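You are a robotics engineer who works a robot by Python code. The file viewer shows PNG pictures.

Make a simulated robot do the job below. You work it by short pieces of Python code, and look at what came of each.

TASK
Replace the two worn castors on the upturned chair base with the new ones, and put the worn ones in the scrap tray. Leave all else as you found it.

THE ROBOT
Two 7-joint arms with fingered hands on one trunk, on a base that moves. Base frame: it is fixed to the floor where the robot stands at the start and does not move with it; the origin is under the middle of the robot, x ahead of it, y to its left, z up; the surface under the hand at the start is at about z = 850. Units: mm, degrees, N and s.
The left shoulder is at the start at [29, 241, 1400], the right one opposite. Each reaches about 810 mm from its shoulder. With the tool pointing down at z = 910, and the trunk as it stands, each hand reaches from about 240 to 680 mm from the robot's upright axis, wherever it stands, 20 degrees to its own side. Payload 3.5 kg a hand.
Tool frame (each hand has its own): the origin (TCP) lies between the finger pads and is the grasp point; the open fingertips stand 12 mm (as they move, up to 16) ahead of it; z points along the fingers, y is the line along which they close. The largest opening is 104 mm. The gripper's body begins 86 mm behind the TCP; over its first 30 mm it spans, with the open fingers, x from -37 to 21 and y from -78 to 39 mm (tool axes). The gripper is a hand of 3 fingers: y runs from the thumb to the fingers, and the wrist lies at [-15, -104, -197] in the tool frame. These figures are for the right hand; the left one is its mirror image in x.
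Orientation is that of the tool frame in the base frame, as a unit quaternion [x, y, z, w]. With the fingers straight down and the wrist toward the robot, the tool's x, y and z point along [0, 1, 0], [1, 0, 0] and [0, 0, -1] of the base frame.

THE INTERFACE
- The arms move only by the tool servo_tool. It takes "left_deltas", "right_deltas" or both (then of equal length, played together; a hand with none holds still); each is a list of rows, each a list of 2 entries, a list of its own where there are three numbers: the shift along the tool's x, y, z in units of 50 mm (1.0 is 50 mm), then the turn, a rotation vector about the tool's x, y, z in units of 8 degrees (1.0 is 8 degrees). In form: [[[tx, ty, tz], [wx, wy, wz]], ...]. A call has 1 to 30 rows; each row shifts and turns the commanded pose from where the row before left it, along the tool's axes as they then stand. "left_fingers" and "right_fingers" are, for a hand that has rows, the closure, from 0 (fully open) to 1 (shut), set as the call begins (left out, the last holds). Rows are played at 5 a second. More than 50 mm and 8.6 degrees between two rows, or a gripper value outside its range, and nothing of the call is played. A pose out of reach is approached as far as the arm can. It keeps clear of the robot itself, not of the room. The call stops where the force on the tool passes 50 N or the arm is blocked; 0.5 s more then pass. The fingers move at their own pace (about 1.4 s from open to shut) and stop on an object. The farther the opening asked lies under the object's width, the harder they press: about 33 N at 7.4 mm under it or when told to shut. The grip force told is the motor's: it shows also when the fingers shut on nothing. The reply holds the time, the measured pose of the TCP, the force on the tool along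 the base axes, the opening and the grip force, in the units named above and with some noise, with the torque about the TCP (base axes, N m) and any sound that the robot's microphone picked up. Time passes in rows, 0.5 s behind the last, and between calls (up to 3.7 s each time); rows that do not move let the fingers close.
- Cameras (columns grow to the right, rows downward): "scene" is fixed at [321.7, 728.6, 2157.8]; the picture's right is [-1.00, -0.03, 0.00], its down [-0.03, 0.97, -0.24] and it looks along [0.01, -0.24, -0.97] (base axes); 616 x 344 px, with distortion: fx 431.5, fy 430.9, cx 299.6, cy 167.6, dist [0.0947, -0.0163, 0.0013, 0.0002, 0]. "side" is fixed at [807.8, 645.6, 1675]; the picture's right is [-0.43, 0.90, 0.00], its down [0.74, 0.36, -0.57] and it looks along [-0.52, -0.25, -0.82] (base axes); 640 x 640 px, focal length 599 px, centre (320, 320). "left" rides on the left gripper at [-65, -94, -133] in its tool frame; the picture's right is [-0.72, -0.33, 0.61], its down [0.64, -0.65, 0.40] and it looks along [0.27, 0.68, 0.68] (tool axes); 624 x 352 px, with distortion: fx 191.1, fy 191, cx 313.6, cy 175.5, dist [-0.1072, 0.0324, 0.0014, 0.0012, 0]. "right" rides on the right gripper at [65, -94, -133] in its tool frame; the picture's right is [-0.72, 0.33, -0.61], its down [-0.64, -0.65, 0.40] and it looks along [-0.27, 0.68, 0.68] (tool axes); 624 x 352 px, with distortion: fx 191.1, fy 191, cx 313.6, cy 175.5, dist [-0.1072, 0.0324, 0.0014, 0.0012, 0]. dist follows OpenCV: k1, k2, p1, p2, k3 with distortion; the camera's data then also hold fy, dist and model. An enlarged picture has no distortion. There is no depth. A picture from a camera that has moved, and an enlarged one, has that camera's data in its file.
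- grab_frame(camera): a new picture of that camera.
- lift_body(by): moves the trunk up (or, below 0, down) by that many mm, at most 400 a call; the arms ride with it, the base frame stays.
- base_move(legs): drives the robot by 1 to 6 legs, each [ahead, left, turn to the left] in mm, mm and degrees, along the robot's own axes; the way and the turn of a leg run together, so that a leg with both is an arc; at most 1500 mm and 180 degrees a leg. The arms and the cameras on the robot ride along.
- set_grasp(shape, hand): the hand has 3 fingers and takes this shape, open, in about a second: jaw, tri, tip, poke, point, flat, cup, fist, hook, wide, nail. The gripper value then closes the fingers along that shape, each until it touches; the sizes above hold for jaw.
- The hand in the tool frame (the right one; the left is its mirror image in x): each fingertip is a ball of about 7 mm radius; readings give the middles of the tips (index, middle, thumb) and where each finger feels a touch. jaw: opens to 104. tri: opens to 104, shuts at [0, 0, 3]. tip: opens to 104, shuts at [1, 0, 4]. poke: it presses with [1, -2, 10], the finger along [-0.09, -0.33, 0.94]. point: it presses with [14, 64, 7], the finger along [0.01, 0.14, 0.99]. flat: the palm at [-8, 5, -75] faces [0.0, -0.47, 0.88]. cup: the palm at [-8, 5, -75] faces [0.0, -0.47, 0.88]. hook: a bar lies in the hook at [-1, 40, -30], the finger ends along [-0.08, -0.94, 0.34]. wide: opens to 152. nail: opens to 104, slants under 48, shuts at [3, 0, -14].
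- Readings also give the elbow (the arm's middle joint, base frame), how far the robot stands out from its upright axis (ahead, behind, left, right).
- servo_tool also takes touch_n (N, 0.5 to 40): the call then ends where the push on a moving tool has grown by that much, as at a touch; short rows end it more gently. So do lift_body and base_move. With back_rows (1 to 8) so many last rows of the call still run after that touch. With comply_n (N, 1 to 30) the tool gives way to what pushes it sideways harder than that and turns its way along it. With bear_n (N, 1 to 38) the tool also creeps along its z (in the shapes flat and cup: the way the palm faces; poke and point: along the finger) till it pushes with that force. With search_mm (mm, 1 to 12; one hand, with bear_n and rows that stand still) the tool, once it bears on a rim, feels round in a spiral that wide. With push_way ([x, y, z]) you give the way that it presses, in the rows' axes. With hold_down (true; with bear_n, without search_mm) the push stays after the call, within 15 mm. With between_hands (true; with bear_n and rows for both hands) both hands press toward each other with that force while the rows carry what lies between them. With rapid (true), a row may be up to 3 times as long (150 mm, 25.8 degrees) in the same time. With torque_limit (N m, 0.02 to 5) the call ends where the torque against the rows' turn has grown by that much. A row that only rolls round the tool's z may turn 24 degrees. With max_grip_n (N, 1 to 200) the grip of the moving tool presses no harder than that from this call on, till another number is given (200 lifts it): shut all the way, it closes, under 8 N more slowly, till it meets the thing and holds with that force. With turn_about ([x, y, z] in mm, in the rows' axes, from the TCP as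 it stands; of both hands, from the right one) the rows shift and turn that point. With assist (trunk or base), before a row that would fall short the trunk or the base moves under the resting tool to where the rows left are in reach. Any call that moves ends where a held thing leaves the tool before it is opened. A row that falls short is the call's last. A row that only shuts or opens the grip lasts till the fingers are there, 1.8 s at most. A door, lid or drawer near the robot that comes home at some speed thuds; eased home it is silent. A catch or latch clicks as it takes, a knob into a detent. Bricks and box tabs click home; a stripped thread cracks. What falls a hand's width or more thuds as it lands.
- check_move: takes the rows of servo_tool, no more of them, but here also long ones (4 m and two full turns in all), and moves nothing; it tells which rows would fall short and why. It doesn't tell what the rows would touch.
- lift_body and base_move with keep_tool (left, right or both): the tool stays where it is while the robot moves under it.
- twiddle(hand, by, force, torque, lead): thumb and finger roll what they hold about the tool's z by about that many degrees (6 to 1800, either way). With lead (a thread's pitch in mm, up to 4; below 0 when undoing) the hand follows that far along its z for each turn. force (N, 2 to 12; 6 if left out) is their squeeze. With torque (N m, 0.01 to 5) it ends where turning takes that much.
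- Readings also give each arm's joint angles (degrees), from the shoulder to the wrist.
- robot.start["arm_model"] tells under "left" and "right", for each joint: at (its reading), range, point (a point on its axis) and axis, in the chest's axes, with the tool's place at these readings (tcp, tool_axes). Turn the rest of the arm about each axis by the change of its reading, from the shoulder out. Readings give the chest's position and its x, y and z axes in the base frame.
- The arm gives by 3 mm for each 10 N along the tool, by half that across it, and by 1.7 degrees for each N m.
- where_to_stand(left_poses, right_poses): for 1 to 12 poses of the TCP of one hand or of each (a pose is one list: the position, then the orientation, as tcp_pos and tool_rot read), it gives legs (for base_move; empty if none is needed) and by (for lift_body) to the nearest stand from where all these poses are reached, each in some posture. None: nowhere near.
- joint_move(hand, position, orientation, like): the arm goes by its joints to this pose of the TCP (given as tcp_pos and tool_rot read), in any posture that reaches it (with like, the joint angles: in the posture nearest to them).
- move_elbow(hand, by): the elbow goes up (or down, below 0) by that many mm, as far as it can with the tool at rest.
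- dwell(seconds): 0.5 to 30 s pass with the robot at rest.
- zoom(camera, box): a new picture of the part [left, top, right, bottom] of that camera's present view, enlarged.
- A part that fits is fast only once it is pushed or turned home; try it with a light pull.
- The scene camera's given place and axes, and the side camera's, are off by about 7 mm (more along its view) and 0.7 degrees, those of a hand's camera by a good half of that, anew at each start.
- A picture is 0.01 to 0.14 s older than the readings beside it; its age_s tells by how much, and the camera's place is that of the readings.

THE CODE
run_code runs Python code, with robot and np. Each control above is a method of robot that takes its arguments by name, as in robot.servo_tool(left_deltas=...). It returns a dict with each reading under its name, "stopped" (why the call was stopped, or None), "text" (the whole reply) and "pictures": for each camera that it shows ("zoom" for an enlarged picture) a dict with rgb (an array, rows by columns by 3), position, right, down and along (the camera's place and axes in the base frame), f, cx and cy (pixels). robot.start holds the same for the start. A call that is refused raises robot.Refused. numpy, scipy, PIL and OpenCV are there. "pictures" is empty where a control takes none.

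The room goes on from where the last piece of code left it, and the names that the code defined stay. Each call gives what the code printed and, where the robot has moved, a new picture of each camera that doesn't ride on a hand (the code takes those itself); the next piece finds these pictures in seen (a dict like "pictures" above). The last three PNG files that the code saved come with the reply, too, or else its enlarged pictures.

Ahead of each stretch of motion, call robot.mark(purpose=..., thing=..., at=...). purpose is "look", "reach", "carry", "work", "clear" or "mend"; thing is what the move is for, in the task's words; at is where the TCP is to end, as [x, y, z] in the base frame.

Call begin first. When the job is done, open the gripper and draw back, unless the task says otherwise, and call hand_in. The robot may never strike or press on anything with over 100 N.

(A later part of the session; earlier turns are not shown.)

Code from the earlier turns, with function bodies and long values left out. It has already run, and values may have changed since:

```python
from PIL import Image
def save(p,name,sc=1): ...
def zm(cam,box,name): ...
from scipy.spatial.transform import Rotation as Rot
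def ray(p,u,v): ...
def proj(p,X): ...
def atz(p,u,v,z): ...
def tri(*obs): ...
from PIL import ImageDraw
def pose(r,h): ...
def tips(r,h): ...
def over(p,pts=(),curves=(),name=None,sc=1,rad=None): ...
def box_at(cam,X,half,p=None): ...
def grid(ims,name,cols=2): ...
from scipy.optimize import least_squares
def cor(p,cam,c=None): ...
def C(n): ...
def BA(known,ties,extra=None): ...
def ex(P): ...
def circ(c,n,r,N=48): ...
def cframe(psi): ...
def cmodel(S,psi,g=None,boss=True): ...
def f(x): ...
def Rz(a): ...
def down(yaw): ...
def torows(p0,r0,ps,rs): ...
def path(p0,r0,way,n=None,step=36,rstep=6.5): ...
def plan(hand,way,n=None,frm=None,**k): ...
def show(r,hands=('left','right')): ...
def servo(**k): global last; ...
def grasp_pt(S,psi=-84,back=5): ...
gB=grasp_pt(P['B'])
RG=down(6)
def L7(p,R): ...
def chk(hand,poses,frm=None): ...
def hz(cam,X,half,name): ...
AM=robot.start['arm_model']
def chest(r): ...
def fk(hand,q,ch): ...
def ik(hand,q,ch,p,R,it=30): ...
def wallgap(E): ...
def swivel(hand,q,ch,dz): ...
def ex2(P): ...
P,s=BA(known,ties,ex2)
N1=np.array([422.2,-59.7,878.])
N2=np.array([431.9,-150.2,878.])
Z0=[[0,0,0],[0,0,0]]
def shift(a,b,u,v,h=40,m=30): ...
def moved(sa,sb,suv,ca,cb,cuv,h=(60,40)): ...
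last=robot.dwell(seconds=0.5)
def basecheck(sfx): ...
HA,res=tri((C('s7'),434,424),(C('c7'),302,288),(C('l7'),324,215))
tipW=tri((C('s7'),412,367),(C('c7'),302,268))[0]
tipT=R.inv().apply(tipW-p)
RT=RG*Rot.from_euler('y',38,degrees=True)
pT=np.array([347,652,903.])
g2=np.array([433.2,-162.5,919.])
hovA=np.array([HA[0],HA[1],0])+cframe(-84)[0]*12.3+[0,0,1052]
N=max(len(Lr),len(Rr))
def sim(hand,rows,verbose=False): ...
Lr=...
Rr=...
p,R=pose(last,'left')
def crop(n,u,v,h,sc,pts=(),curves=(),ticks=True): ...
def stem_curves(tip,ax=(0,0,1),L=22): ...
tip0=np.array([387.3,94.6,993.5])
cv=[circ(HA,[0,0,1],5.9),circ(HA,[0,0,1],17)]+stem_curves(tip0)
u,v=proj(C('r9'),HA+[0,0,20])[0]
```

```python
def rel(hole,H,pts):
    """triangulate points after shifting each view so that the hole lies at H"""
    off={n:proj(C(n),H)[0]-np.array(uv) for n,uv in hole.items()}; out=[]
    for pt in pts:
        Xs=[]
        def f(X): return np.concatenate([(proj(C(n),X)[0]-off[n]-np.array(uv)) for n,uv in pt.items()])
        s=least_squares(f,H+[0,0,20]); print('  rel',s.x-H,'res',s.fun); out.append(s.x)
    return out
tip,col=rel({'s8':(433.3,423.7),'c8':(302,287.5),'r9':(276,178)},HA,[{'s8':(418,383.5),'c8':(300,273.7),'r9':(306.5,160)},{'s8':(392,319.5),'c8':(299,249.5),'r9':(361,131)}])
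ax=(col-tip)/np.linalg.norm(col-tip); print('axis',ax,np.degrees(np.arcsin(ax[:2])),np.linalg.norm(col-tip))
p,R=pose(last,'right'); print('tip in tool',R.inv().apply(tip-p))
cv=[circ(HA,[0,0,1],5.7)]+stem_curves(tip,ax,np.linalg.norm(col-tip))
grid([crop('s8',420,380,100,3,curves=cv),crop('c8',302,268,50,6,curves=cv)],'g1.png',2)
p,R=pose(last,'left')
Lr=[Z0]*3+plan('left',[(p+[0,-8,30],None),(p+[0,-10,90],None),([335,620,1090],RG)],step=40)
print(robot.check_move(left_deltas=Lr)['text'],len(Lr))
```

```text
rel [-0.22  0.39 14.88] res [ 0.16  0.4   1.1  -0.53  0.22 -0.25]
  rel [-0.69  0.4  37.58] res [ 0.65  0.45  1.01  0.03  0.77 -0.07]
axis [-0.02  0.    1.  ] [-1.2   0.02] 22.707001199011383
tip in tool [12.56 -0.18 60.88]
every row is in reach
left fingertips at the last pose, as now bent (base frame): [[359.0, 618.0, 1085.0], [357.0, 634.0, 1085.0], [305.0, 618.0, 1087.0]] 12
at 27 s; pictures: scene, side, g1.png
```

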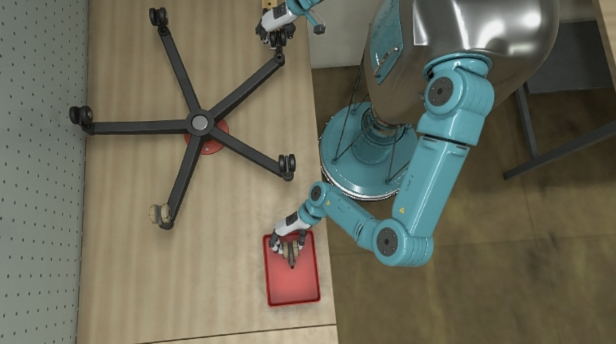

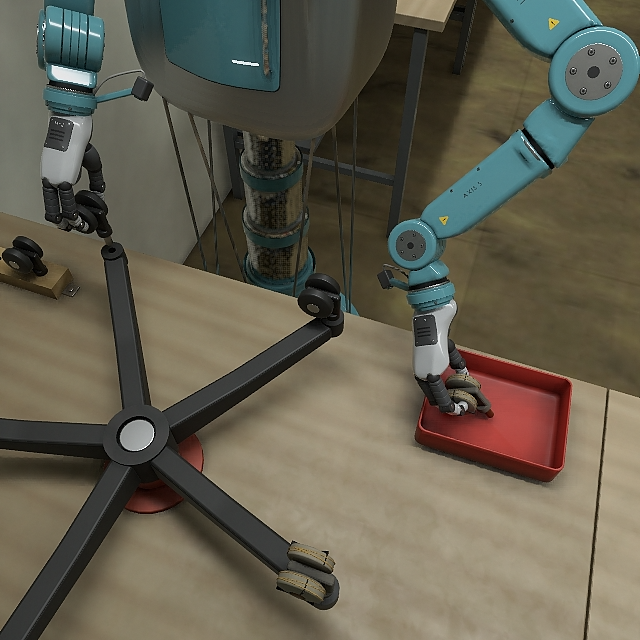

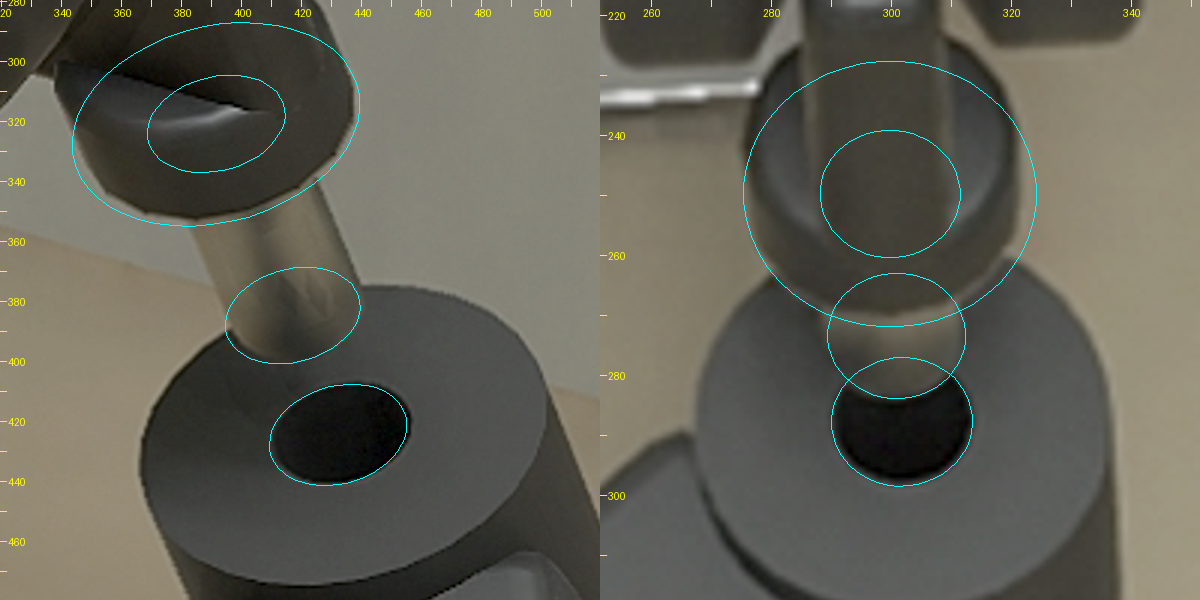

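```python
sc=cor(seen['scene'],'scene'); sd=cor(seen['side'],'side')
for q in [(316,68),(322,200),(336,324)]: print('edge',atz(sc,*q,853))
for q in [(0,214),(300,298),(640,398)]: print('edge side',atz(sd,*q,853))
zm('scene',[300,60,460,210],'cRob'); zm('side',[130,60,410,340],'sRob')
def standchest(x,y,hd,dz):
    c,M=np.array([6.2,-0.4,1399.7+dz]),chest(last)[1]; Rh=Rz(hd).as_matrix(); return np.array([x,y,0])+Rh@c,Rh@M
def wdist(hand,ch,p,R):
    S=ch[0]+ch[1]@np.array(AM[hand]['point'][1]); W=p+R.apply([15 if hand=='left' else -15,-104,-197]); return np.linalg.norm(W-S)
for h in AM:
    pt=np.array(AM[h]['point']); print(h,np.linalg.norm(pt[3]-pt[1]),np.linalg.norm(pt[5]-pt[3]))
for x,y,hd,dz in [(40,560,5,0),(40,560,5,-100),(40,540,5,-100),(40,520,5,-150),(40,500,0,-100),(60,540,5,-100),(20,540,5,-100)]:
    ch=standchest(x,y,hd,dz)
    print((x,y,hd,dz),'L',round(wdist('left',ch,gB,RG)),'R',[round(wdist('right',ch,gB,down(a))) for a in(6,20,30)],'tray',round(wdist('left',ch,np.array([335,760,920]),RG)))
```

```text
edge [273.06  64.34 853.  ]
edge [251.69 504.31 853.  ]
edge [211.81 857.63 853.  ]
edge side [ 328.08 -254.05  853.  ]
edge side [261.78 350.41 853.  ]
edge side [209.66 904.63 853.  ]
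left 302.9503259612044 279.8582855661058
right 303.02349743873 279.86212676959343
(40, 560, 5, 0) L 603 R [576, 575, 578] tray 339
(40, 560, 5, -100) L 581 R [552, 551, 555] tray 262
(40, 540, 5, -100) L 573 R [561, 559, 562] tray 260
(40, 520, 5, -150) L 562 R [565, 562, 565] tray 227
(40, 500, 0, -100) L 541 R [600, 596, 598] tray 246
(60, 540, 5, -100) L 555 R [543, 541, 544] tray 246
(20, 540, 5, -100) L 592 R [579, 577, 580] tray 275
at 27 s; pictures: cRob.png, sRob.png
```

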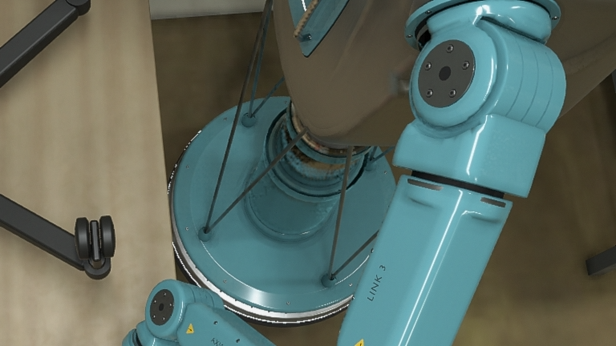

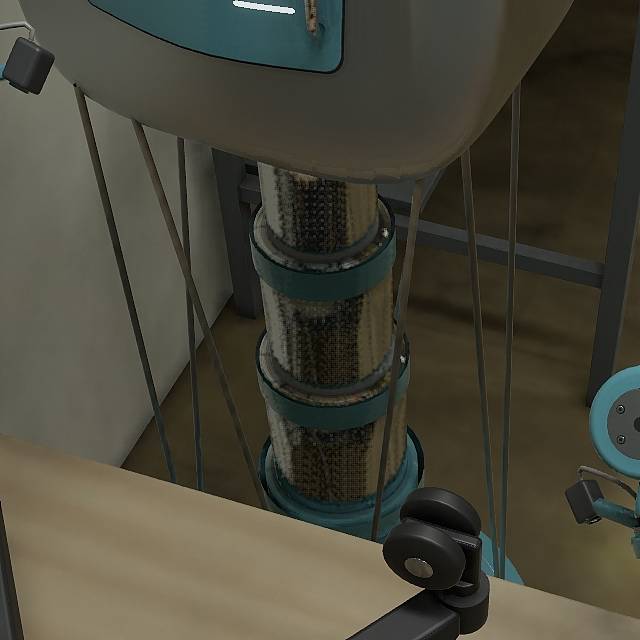

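```python
p,R=pose(last,'left')
Lr=[Z0]*3+plan('left',[(p+[0,-8,30],None),(p+[0,-12,90],None),([352,615,1075],RG)],step=40)
robot.mark(purpose='clear',thing='worn castor in the scrap tray',at=[352,615,1075])
servo(left_deltas=Lr,left_fingers=0.3)
p,R=pose(last,'right'); d=np.array([0.15,-0.35,0])
robot.mark(purpose='carry',thing='new castor into the near socket',at=list(map(float,p+d-[0,0,38])))
servo(right_deltas=torows(p,R,[p+d-[0,0,z] for z in(5,10,13,16,19,22,25,28)],[R]*8),touch_n=3)
print(last['right_fingertips'])
zm('side',[40,180,146,286],'s10'); zm('scene',[230,10,330,66],'c10'); hz('right',HA+[0,0,20],70,'r10'); hz('side',pT,90,'s10t')
grid([over(C('s10')),over(C('s10t')),over(C('c10')),over(C('r10'))],'g1.png',2)
```

```text
t 30.6 stopped: None
left [ 350.2  615.7 1075.2] rot [0.08 0.24 5.68] F [0.0, 0.2, 0.4] T [0.01, 0.03, -0.01] open 73.0 grip 0.0
right [ 389.6   82.8 1055.7] rot [0.16 0.   6.  ] F [0.5, -0.8, -1.1] T [-0.05, -0.01, 0.01] open 31.6 grip 32.9
  | right_touch: [[4.5, 19.7, 4.1], [-11.8, 20.2, 3.9], [-0.3, -23.9, 3.0]]
  | left joints allow a turn about the tool's z of: [10.0, -130.0]
  | stops so far: 1
t 32.6 stopped: None
left [ 350.1  615.6 1074.8] rot [0.08 0.24 5.68] F [-0.3, -0.3, -0.6] T [0.03, 0.04, 0.03] open 73.0 grip 0.0
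right [ 390.3   83.  1027.9] rot [0.08 0.08 6.  ] F [-0.4, -0.9, -0.7] T [0.01, 0.01, 0.0] open 31.6 grip 33.3
  | right_touch: [[4.4, 19.3, 4.3], [-12.0, 19.8, 3.8], [-1.5, -24.5, 3.7]]
  | right joints allow a turn about the tool's z of: [50.0, -240.0]
  | stops so far: 1
[[4.5, 23.2, 3.7], [-12.2, 24.5, 4.3], [-1.2, -28.7, 3.3]]
at 33 s; pictures: scene, side, r10.png, s10t.png, g1.png
```

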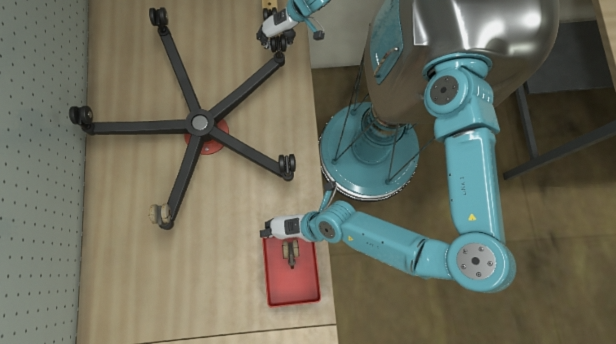

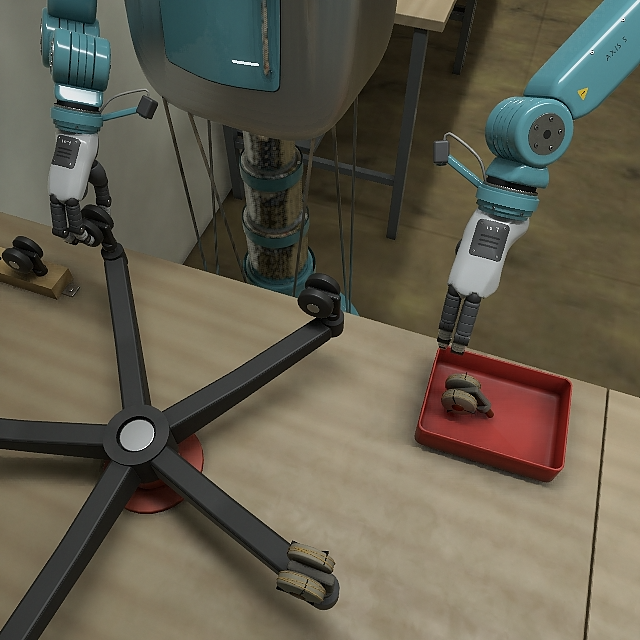

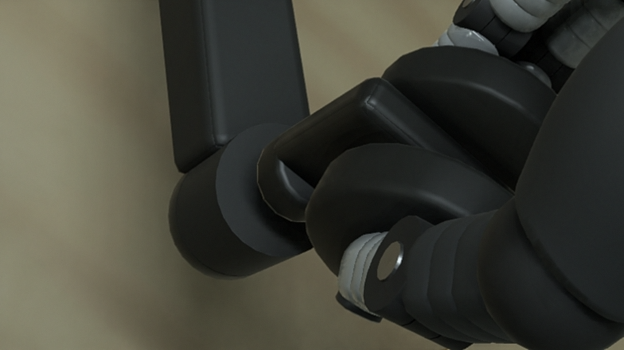

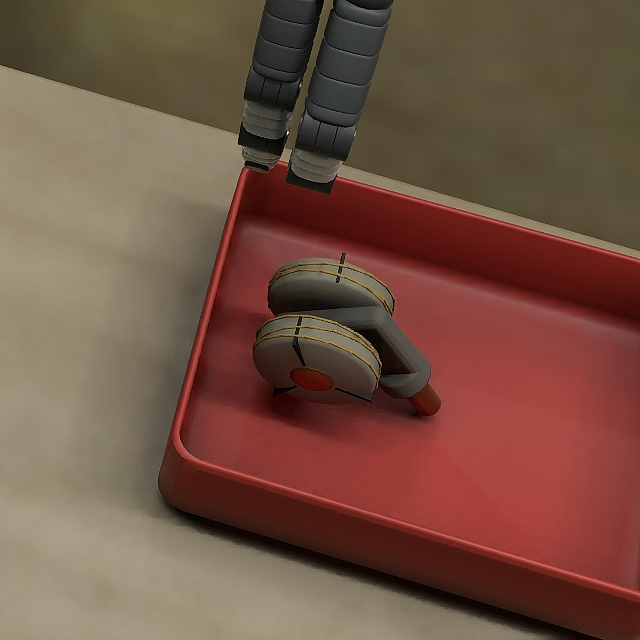

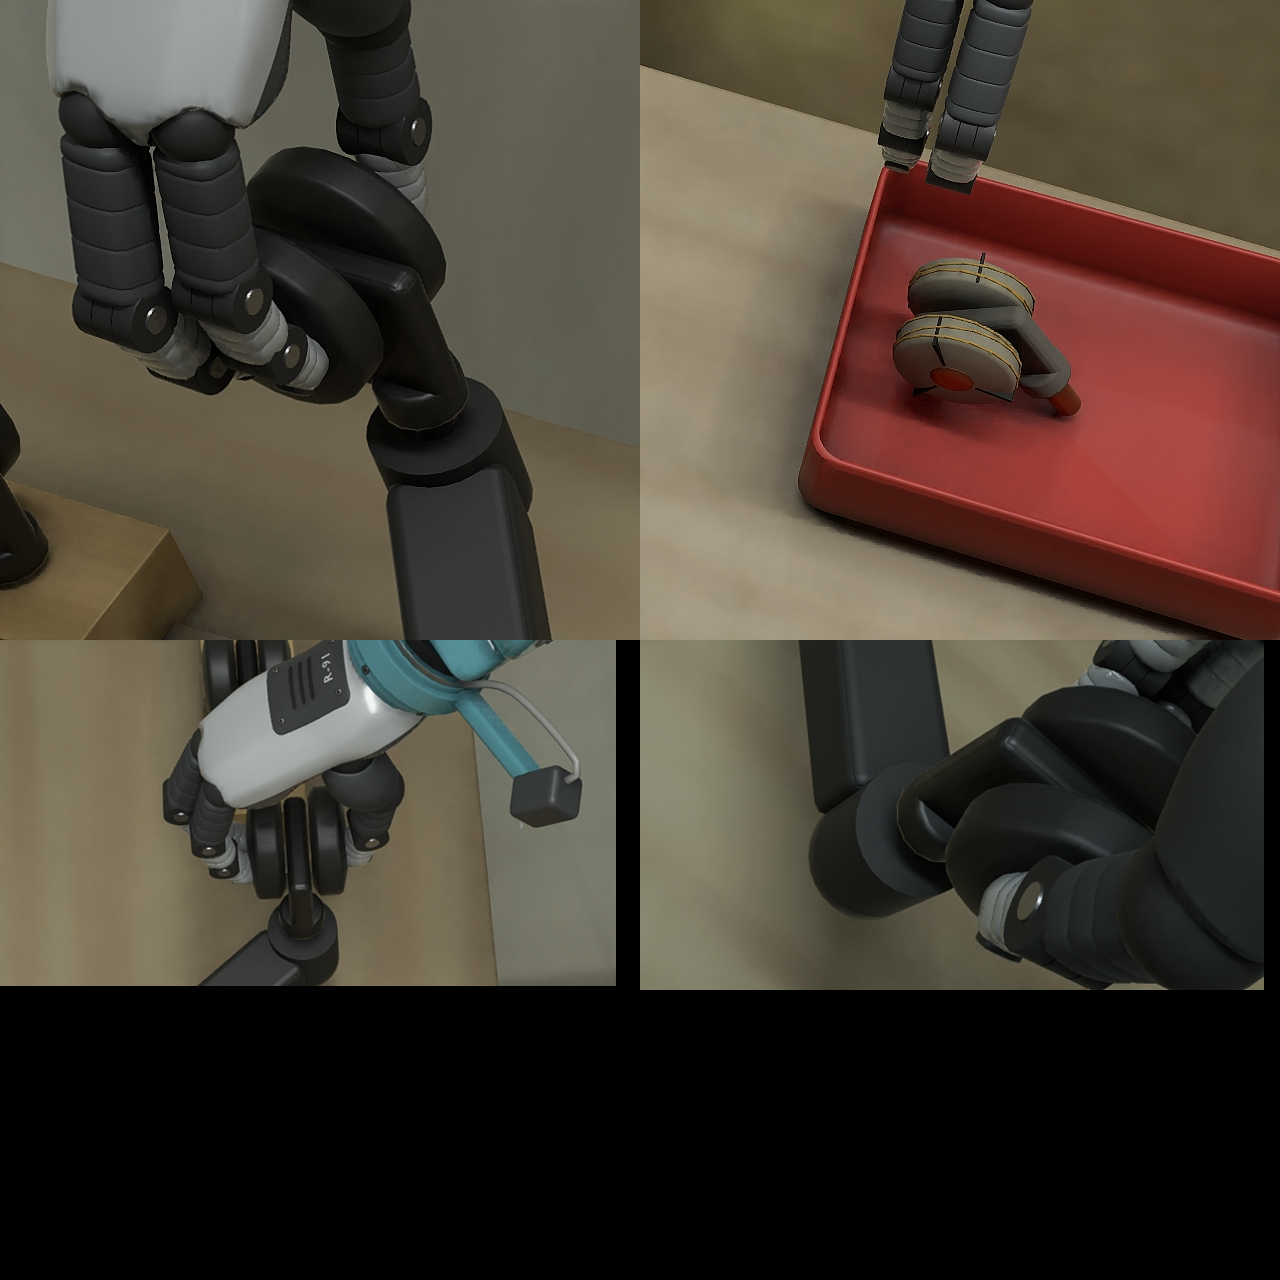

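```python
p,R=pose(last,'right')
robot.mark(purpose='work',thing='new castor, pushed home in the near socket',at=list(map(float,p-[0,0,12])))
servo(right_deltas=[[[0,0,3/50],[0,0,0]]]*8,touch_n=30)
print(last['right_fingertips'])
zm('side',[40,180,146,286],'s11'); zm('scene',[230,10,330,66],'c11'); hz('right',HA+[0,0,20],70,'r11')
print('boss',moved('s10','s11',(440,470),'c10','c11',(305,312),h=(35,22)))
grid([over(C('s11')),over(C('s10')),over(C('c11')),over(C('r11'))],'g1.png',2)
```

```text
t 34.6 stopped: None
left [ 348.2  616.3 1074. ] rot [0.08 0.24 5.75] F [0.3, 0.1, 0.2] T [0.02, 0.01, 0.0] open 73.0 grip 0.1
right [ 391.8   82.7 1014.8] rot [ 0.   -0.32  5.91] F [-3.4, -2.1, 21.6] T [-0.16, 0.16, -0.03] open 32.3 grip 32.7
  | right_touch: [[4.2, 18.6, 3.6], [-12.7, 18.5, 3.1], [-1.3, -25.4, 1.7]]
  | right joints allow a turn about the tool's z of: [40.0, -230.0]
  | heard: snap
  | stops so far: 1
[[3.8, 22.9, 3.6], [-12.1, 23.6, 2.7], [-1.2, -28.7, 3.3]]
boss (array([-0.55, -0.09, -3.87]), array([5.27, 8.25], dtype=float32), array([1.45, 3.6 ], dtype=float32), 0.93, 0.9)
at 35 s; pictures: scene, side, c11.png, r11.png, g1.png
```

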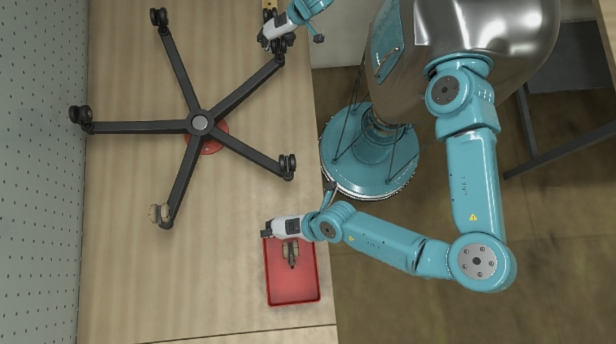

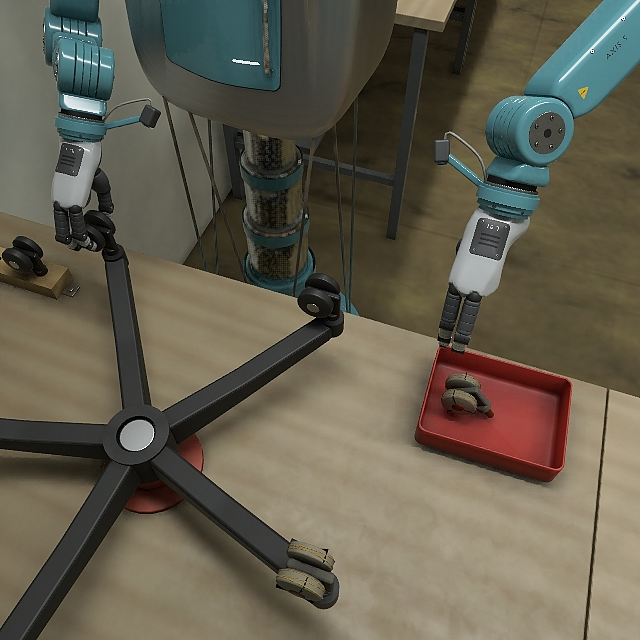

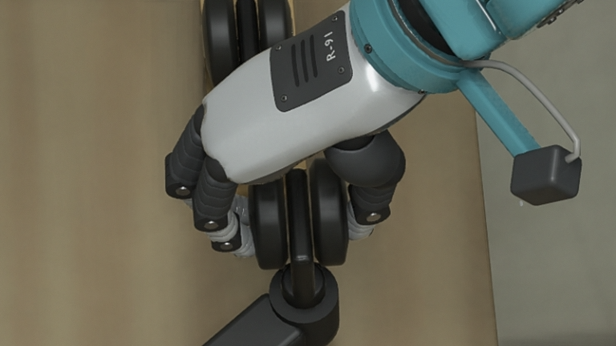

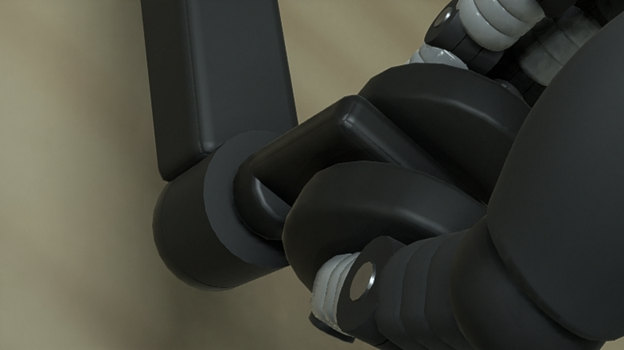

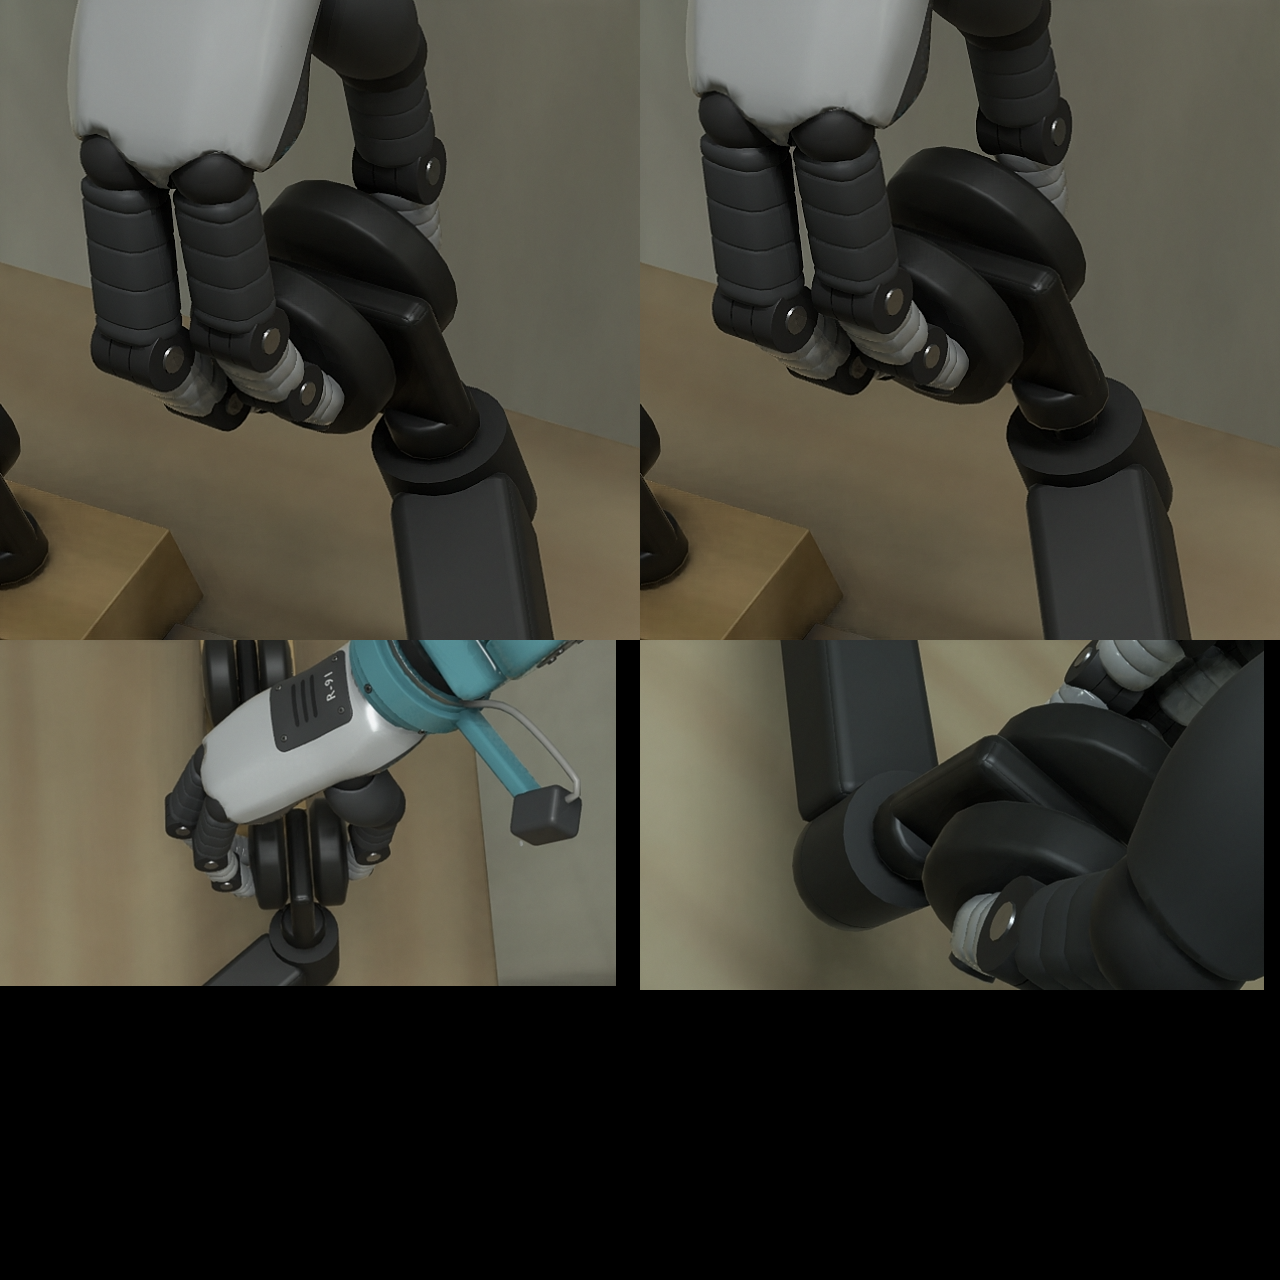

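```python
robot.mark(purpose='work',thing='new castor, light pull to try it',at=[390.3,83,1024])
servo(right_deltas=[[[0,0,-z/50],[0,0,0]] for z in(5,6,5,3,1.5)]+[Z0]*2)
zm('side',[40,180,146,286],'s12'); zm('scene',[230,10,330,66],'c12')
print('boss',moved('s10','s12',(440,470),'c10','c12',(305,312),h=(35,22)))
grid([over(C('s12')),over(C('s11'))],'g1.png',2)
```

```text
t 36.1 stopped: None
left [ 351.6  615.3 1073.5] rot [0.08 0.24 5.75] F [0.0, 0.0, -0.6] T [0.02, 0.0, 0.01] open 73.0 grip 0.0
right [ 390.2   84.  1022.2] rot [0.24 0.24 6.24] F [3.8, 4.3, -5.4] T [0.04, 0.03, 0.05] open 31.7 grip 33.3
  | left_mean force: [-0.08, -0.28, 0.38]
  | right_mean force: [3.74, 3.87, -4.66]
  | right_touch: [[3.9, 19.9, 3.7], [-12.3, 20.1, 4.3], [0.3, -23.8, 3.2]]
  | right joints allow a turn about the tool's z of: [50.0, -240.0]
  | stops so far: 1
boss (array([-0.14,  1.5 ,  1.35]), array([ 3.14, -2.07], dtype=float32), array([0.17, 1.74], dtype=float32), 0.94, 0.91)
at 36 s; pictures: scene, side, s12.png, c12.png, g1.png
```

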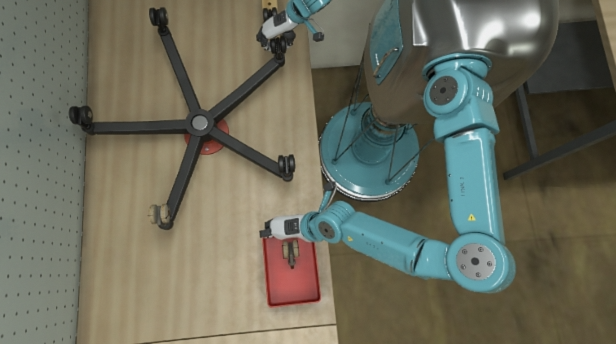

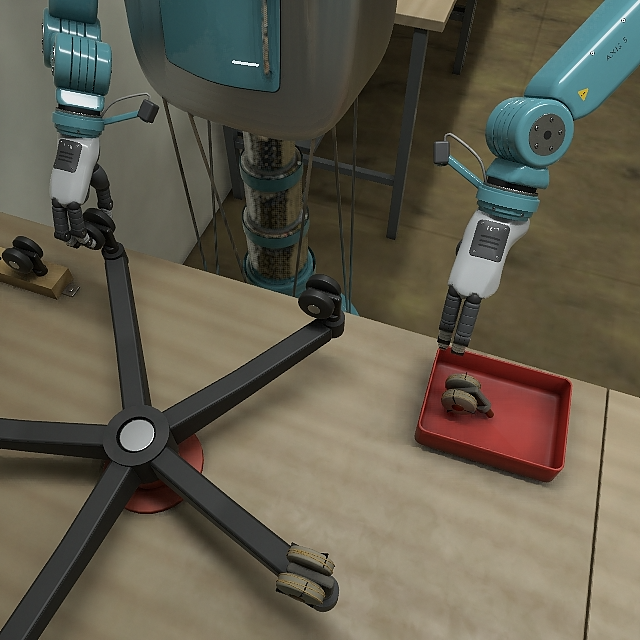

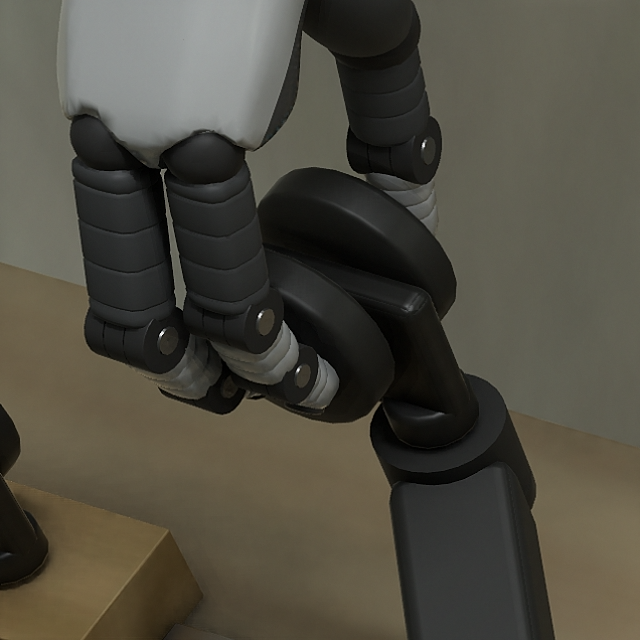

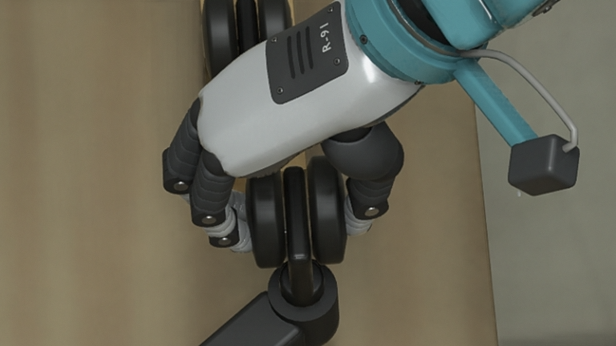

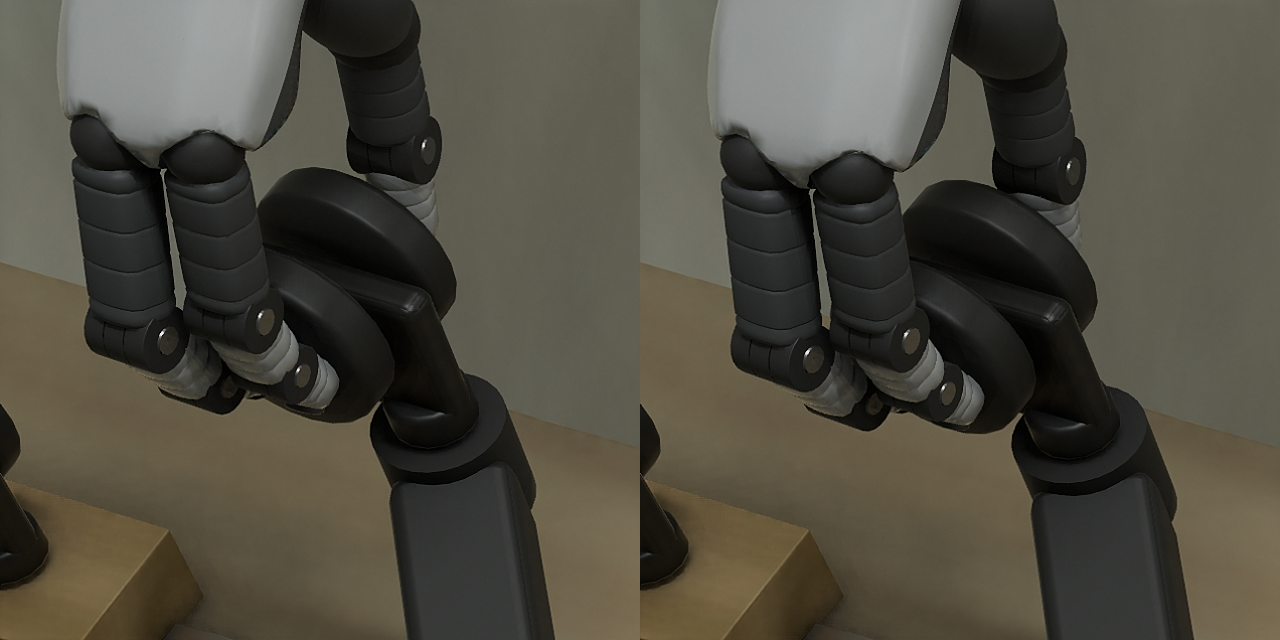

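```python
STAND=(70,540,5); x0,y0,h0=last['robot x, y, heading']
def ride_back(pabs,R):
    rel_=Rz(-STAND[2]).apply(np.array(pabs,float)-[STAND[0],STAND[1],0]); return Rz(h0).apply(rel_)+[x0,y0,0], Rz(h0-STAND[2])*R
SB=P['B']+[1.4,-0.7,2]; gB=SB+cframe(-84)[0]*13+[0,0,38]; print('gB',gB)
wL,wLR=ride_back(gB+[0,0,80],RG); print(wL)
g1=N1+(g2-N2); p,R=pose(last,'right')
Rr=[[[0,0,1.5/50],[0,0,0]]]*2+[Z0]*1
p2=p+[0,0,-3]
Rr+=plan('right',[([394,45,1030],None),([410,-28,1000],None),(g1+[0,2,40],RG),(g1,RG)],frm=(p2,R),step=30)
Lr=plan('left',[([470,440,1099],None),(wL,wLR)],n=len(Rr))
print(len(Rr),np.linalg.norm(np.array(Lr)[:,0],axis=1).max()*50); print(sim('right',Rr)[:,[0,1,2,6]].round())
c=robot.check_move(left_deltas=Lr,right_deltas=Rr)['text']; print(c)
```

```text
gB [ 684.82  581.26 1017.62]
[ 618.39  147.5  1097.62]
14 47.86000928370344
[[ 390.   84. 1021.  178.]
 [ 390.   84. 1019.  178.]
 [ 390.   84. 1019.  178.]
 [ 391.   77. 1022.  173.]
 [ 392.   61. 1028.  161.]
 [ 395.   36. 1029.  143.]
 [ 400.   11. 1022.  124.]
 [ 406.  -13. 1009.  108.]
 [ 412.  -35.  996.   96.]
 [ 419.  -58.  979.   85.]
 [ 423.  -70.  959.   83.]
 [ 423.  -72.  939.   87.]
 [ 423.  -72.  925.   90.]
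 [ 423.  -72.  919.   92.]]
every row is in reach
left fingertips at the last pose, as now bent (base frame): [[662.0, 143.0, 1094.0], [661.0, 160.0, 1094.0], [574.0, 147.0, 1095.0]]
right fingertips at the last pose, as now bent (base frame): [[447.0, -67.0, 918.0], [448.0, -83.0, 918.0], [394.0, -76.0, 919.0]]
at 36 s; pictures: scene, side
```

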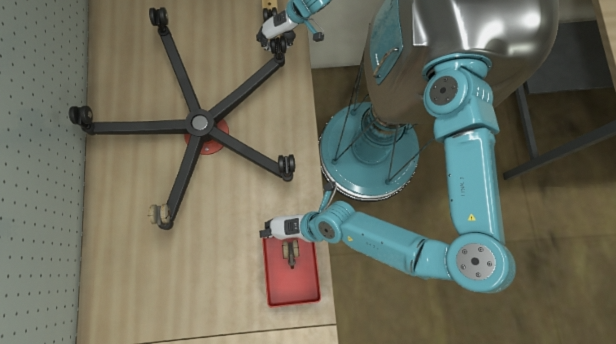

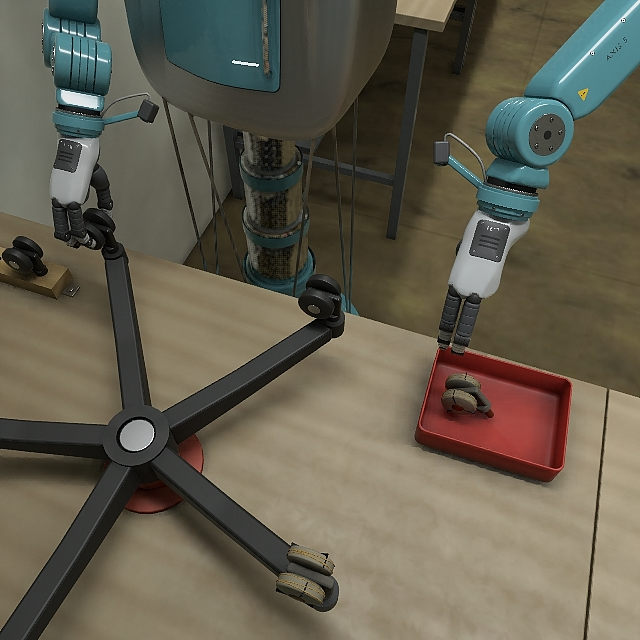

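```python
pc=np.array([390.0,83.0,1024.2])
Rr=[[[0,0,2.5/50],[0,0,0]]]*2+[Z0]*2
Rr+=plan('right',[([394,45,1030],None),([410,-28,1000],None),(g1+[0,2,40],RG),(g1,RG)],frm=(pc-[0,0,5],RG),n=12)
Lr=plan('left',[([470,440,1099],None),(wL,wLR)],n=len(Rr))
robot.mark(purpose='reach',thing='second new castor',at=list(map(float,g1)))
servo(left_deltas=Lr,right_deltas=Rr,right_fingers=0.25,left_fingers=0.15)
print(last['right_elbow'],last['left_elbow'],last['left_joint angles'])
hz('right',g1-[0,0,10],110,'r13'); zm('side',[0,180,160,340],'s13')
grid([over(C('r13'),tips(last,'right'),curves=cmodel(N1,-84,boss=False)),over(C('r3'),curves=cmodel(N2,-84,boss=False)),over(C('s13'),tips(last,'right'),curves=cmodel(N1,-84,boss=False))],'g1.png',2)
```

```text
t 39.8 stopped: None
left [ 616.9  147.5 1098.4] rot [-0.08 -0.08  1.3 ] F [0.3, 0.0, 0.1] T [0.02, -0.02, -0.01] open 88.9 grip 0.1
right [422.9 -69.9 919. ] rot [0.16 0.   6.16] F [-0.5, 0.4, 0.8] T [-0.01, 0.0, -0.01] open 79.3 grip 0.0
  | left joints allow a turn about the tool's z of: [60.0, -30.0]
  | right joints allow a turn about the tool's z of: [90.0, -190.0]
  | stops so far: 1
[75.6, -230.4, 1138.4] [316.2, 357.7, 1313.0] [72.6, -2.4, -75.3, 50.1, 35.2, -67.3, 58.2]
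at 40 s; pictures: scene, side, r13.png, s13.png, g1.png
```

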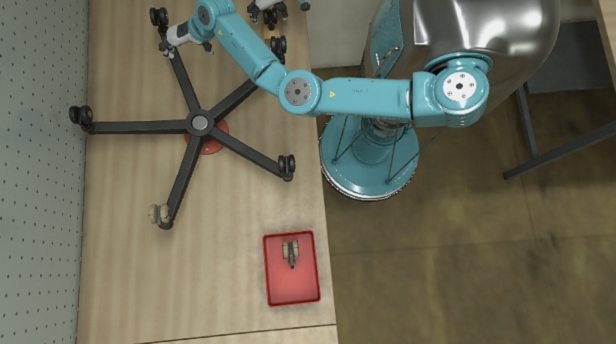

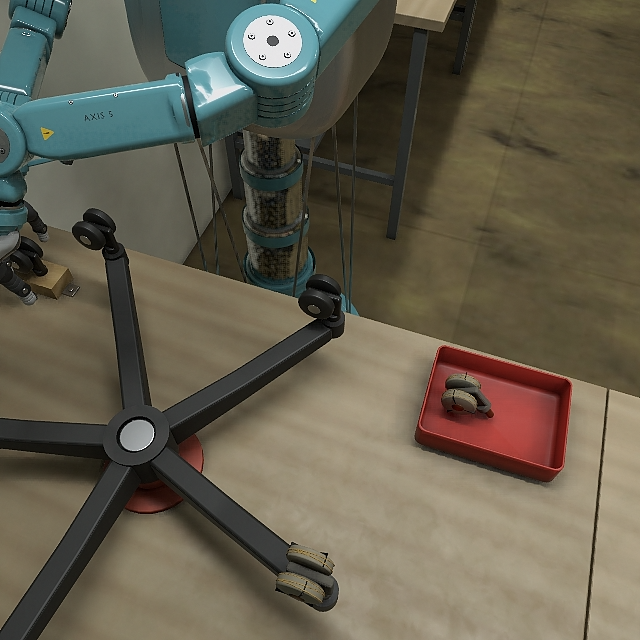

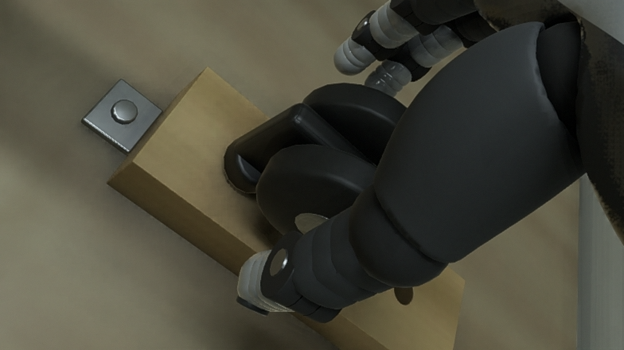

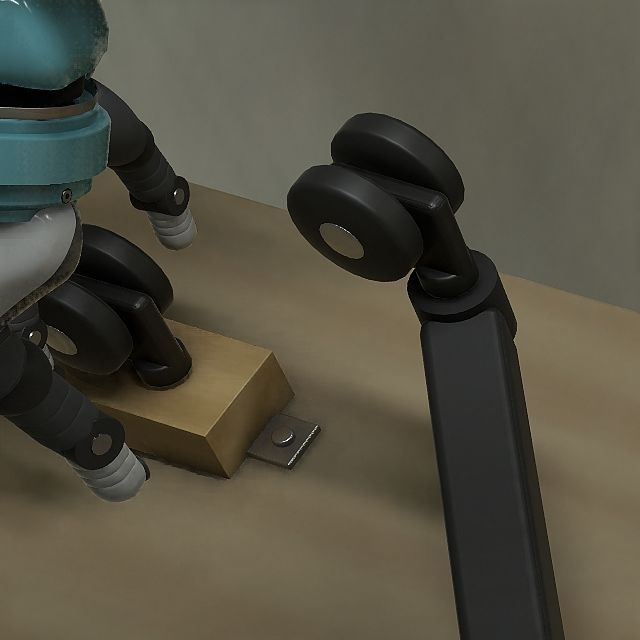

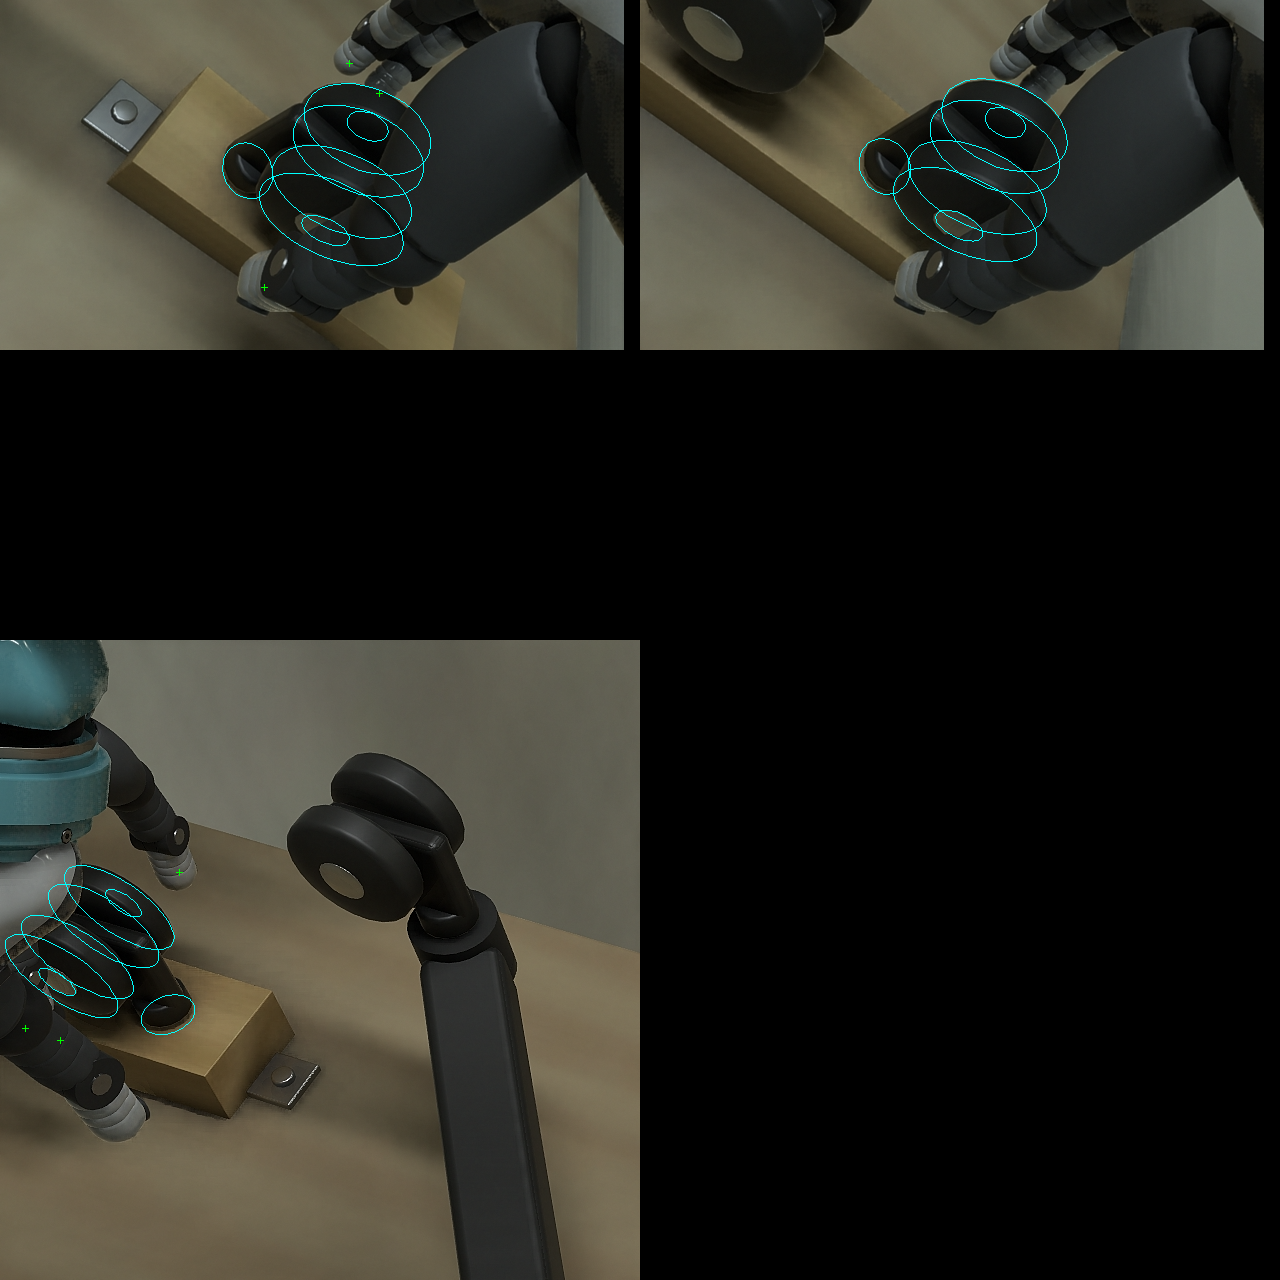

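```python
p,R=pose(last,'right'); p1=p+[0.3,-1,0]
wR=np.array([462,-41,1130.])
Rr=plan('right',[(p1,None)],n=1)+[Z0]*5+plan('right',[(p1+[0,0,14],None),(p1+[0,0,36],None),(wR,down(1.2))],frm=(p1,R),step=30)
s_=sim('right',Rr); print(s_[:,[0,1,2,6]].round())
c=robot.check_move(right_deltas=Rr)['text']; print(c)
if c.startswith('every row') and s_[:,6].min()>30:
    robot.mark(purpose='carry',thing='second new castor',at=list(map(float,wR)))
    servo(right_deltas=Rr,right_fingers=1.0)
    print(last['right_elbow'],last['right_fingertips'],last['stands out'],last['robot x, y, heading'])
    hz('right',wR-[0,0,25],90,'r14')
```

```text
[[ 423.  -71.  919.   92.]
 [ 423.  -71.  919.   92.]
 [ 423.  -71.  919.   92.]
 [ 423.  -71.  919.   92.]
 [ 423.  -71.  919.   92.]
 [ 423.  -71.  919.   92.]
 [ 423.  -71.  926.   90.]
 [ 423.  -71.  942.   87.]
 [ 423.  -71.  968.   82.]
 [ 425.  -69.  993.   79.]
 [ 428.  -67. 1019.   78.]
 [ 433.  -63. 1044.   80.]
 [ 440.  -58. 1069.   83.]
 [ 448.  -52. 1093.   89.]
 [ 455.  -46. 1113.   95.]
 [ 460.  -42. 1125.   99.]
 [ 462.  -41. 1130.  100.]]
every row is in reach
right fingertips at the last pose, as now bent (base frame): [[509.0, -36.0, 1126.0], [509.0, -53.0, 1126.0], [416.0, -44.0, 1127.0]]
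t 43.6 stopped: None
left [ 617.   148.  1098.1] rot [-0.08 -0.24  1.3 ] F [0.0, 0.3, -0.7] T [-0.02, 0.01, 0.01] open 88.9 grip 0.1
right [ 461.5  -42.8 1128.9] rot [0.   0.   1.13] F [-0.1, -0.3, -0.3] T [0.02, -0.02, -0.03] open 5.1 grip 0.0
  | right joints allow a turn about the tool's z of: [30.0, -210.0]
  | stops so far: 1
[182.2, -210.5, 1169.9] [[5.9, 3.9, 4.0], [-10.8, 11.1, 3.9], [0.1, -14.1, 3.2]] [693.0, 240.0, 296.0, 441.0] [2.3, 158.9, 0.1]
at 44 s; pictures: scene, side, r14.png
```

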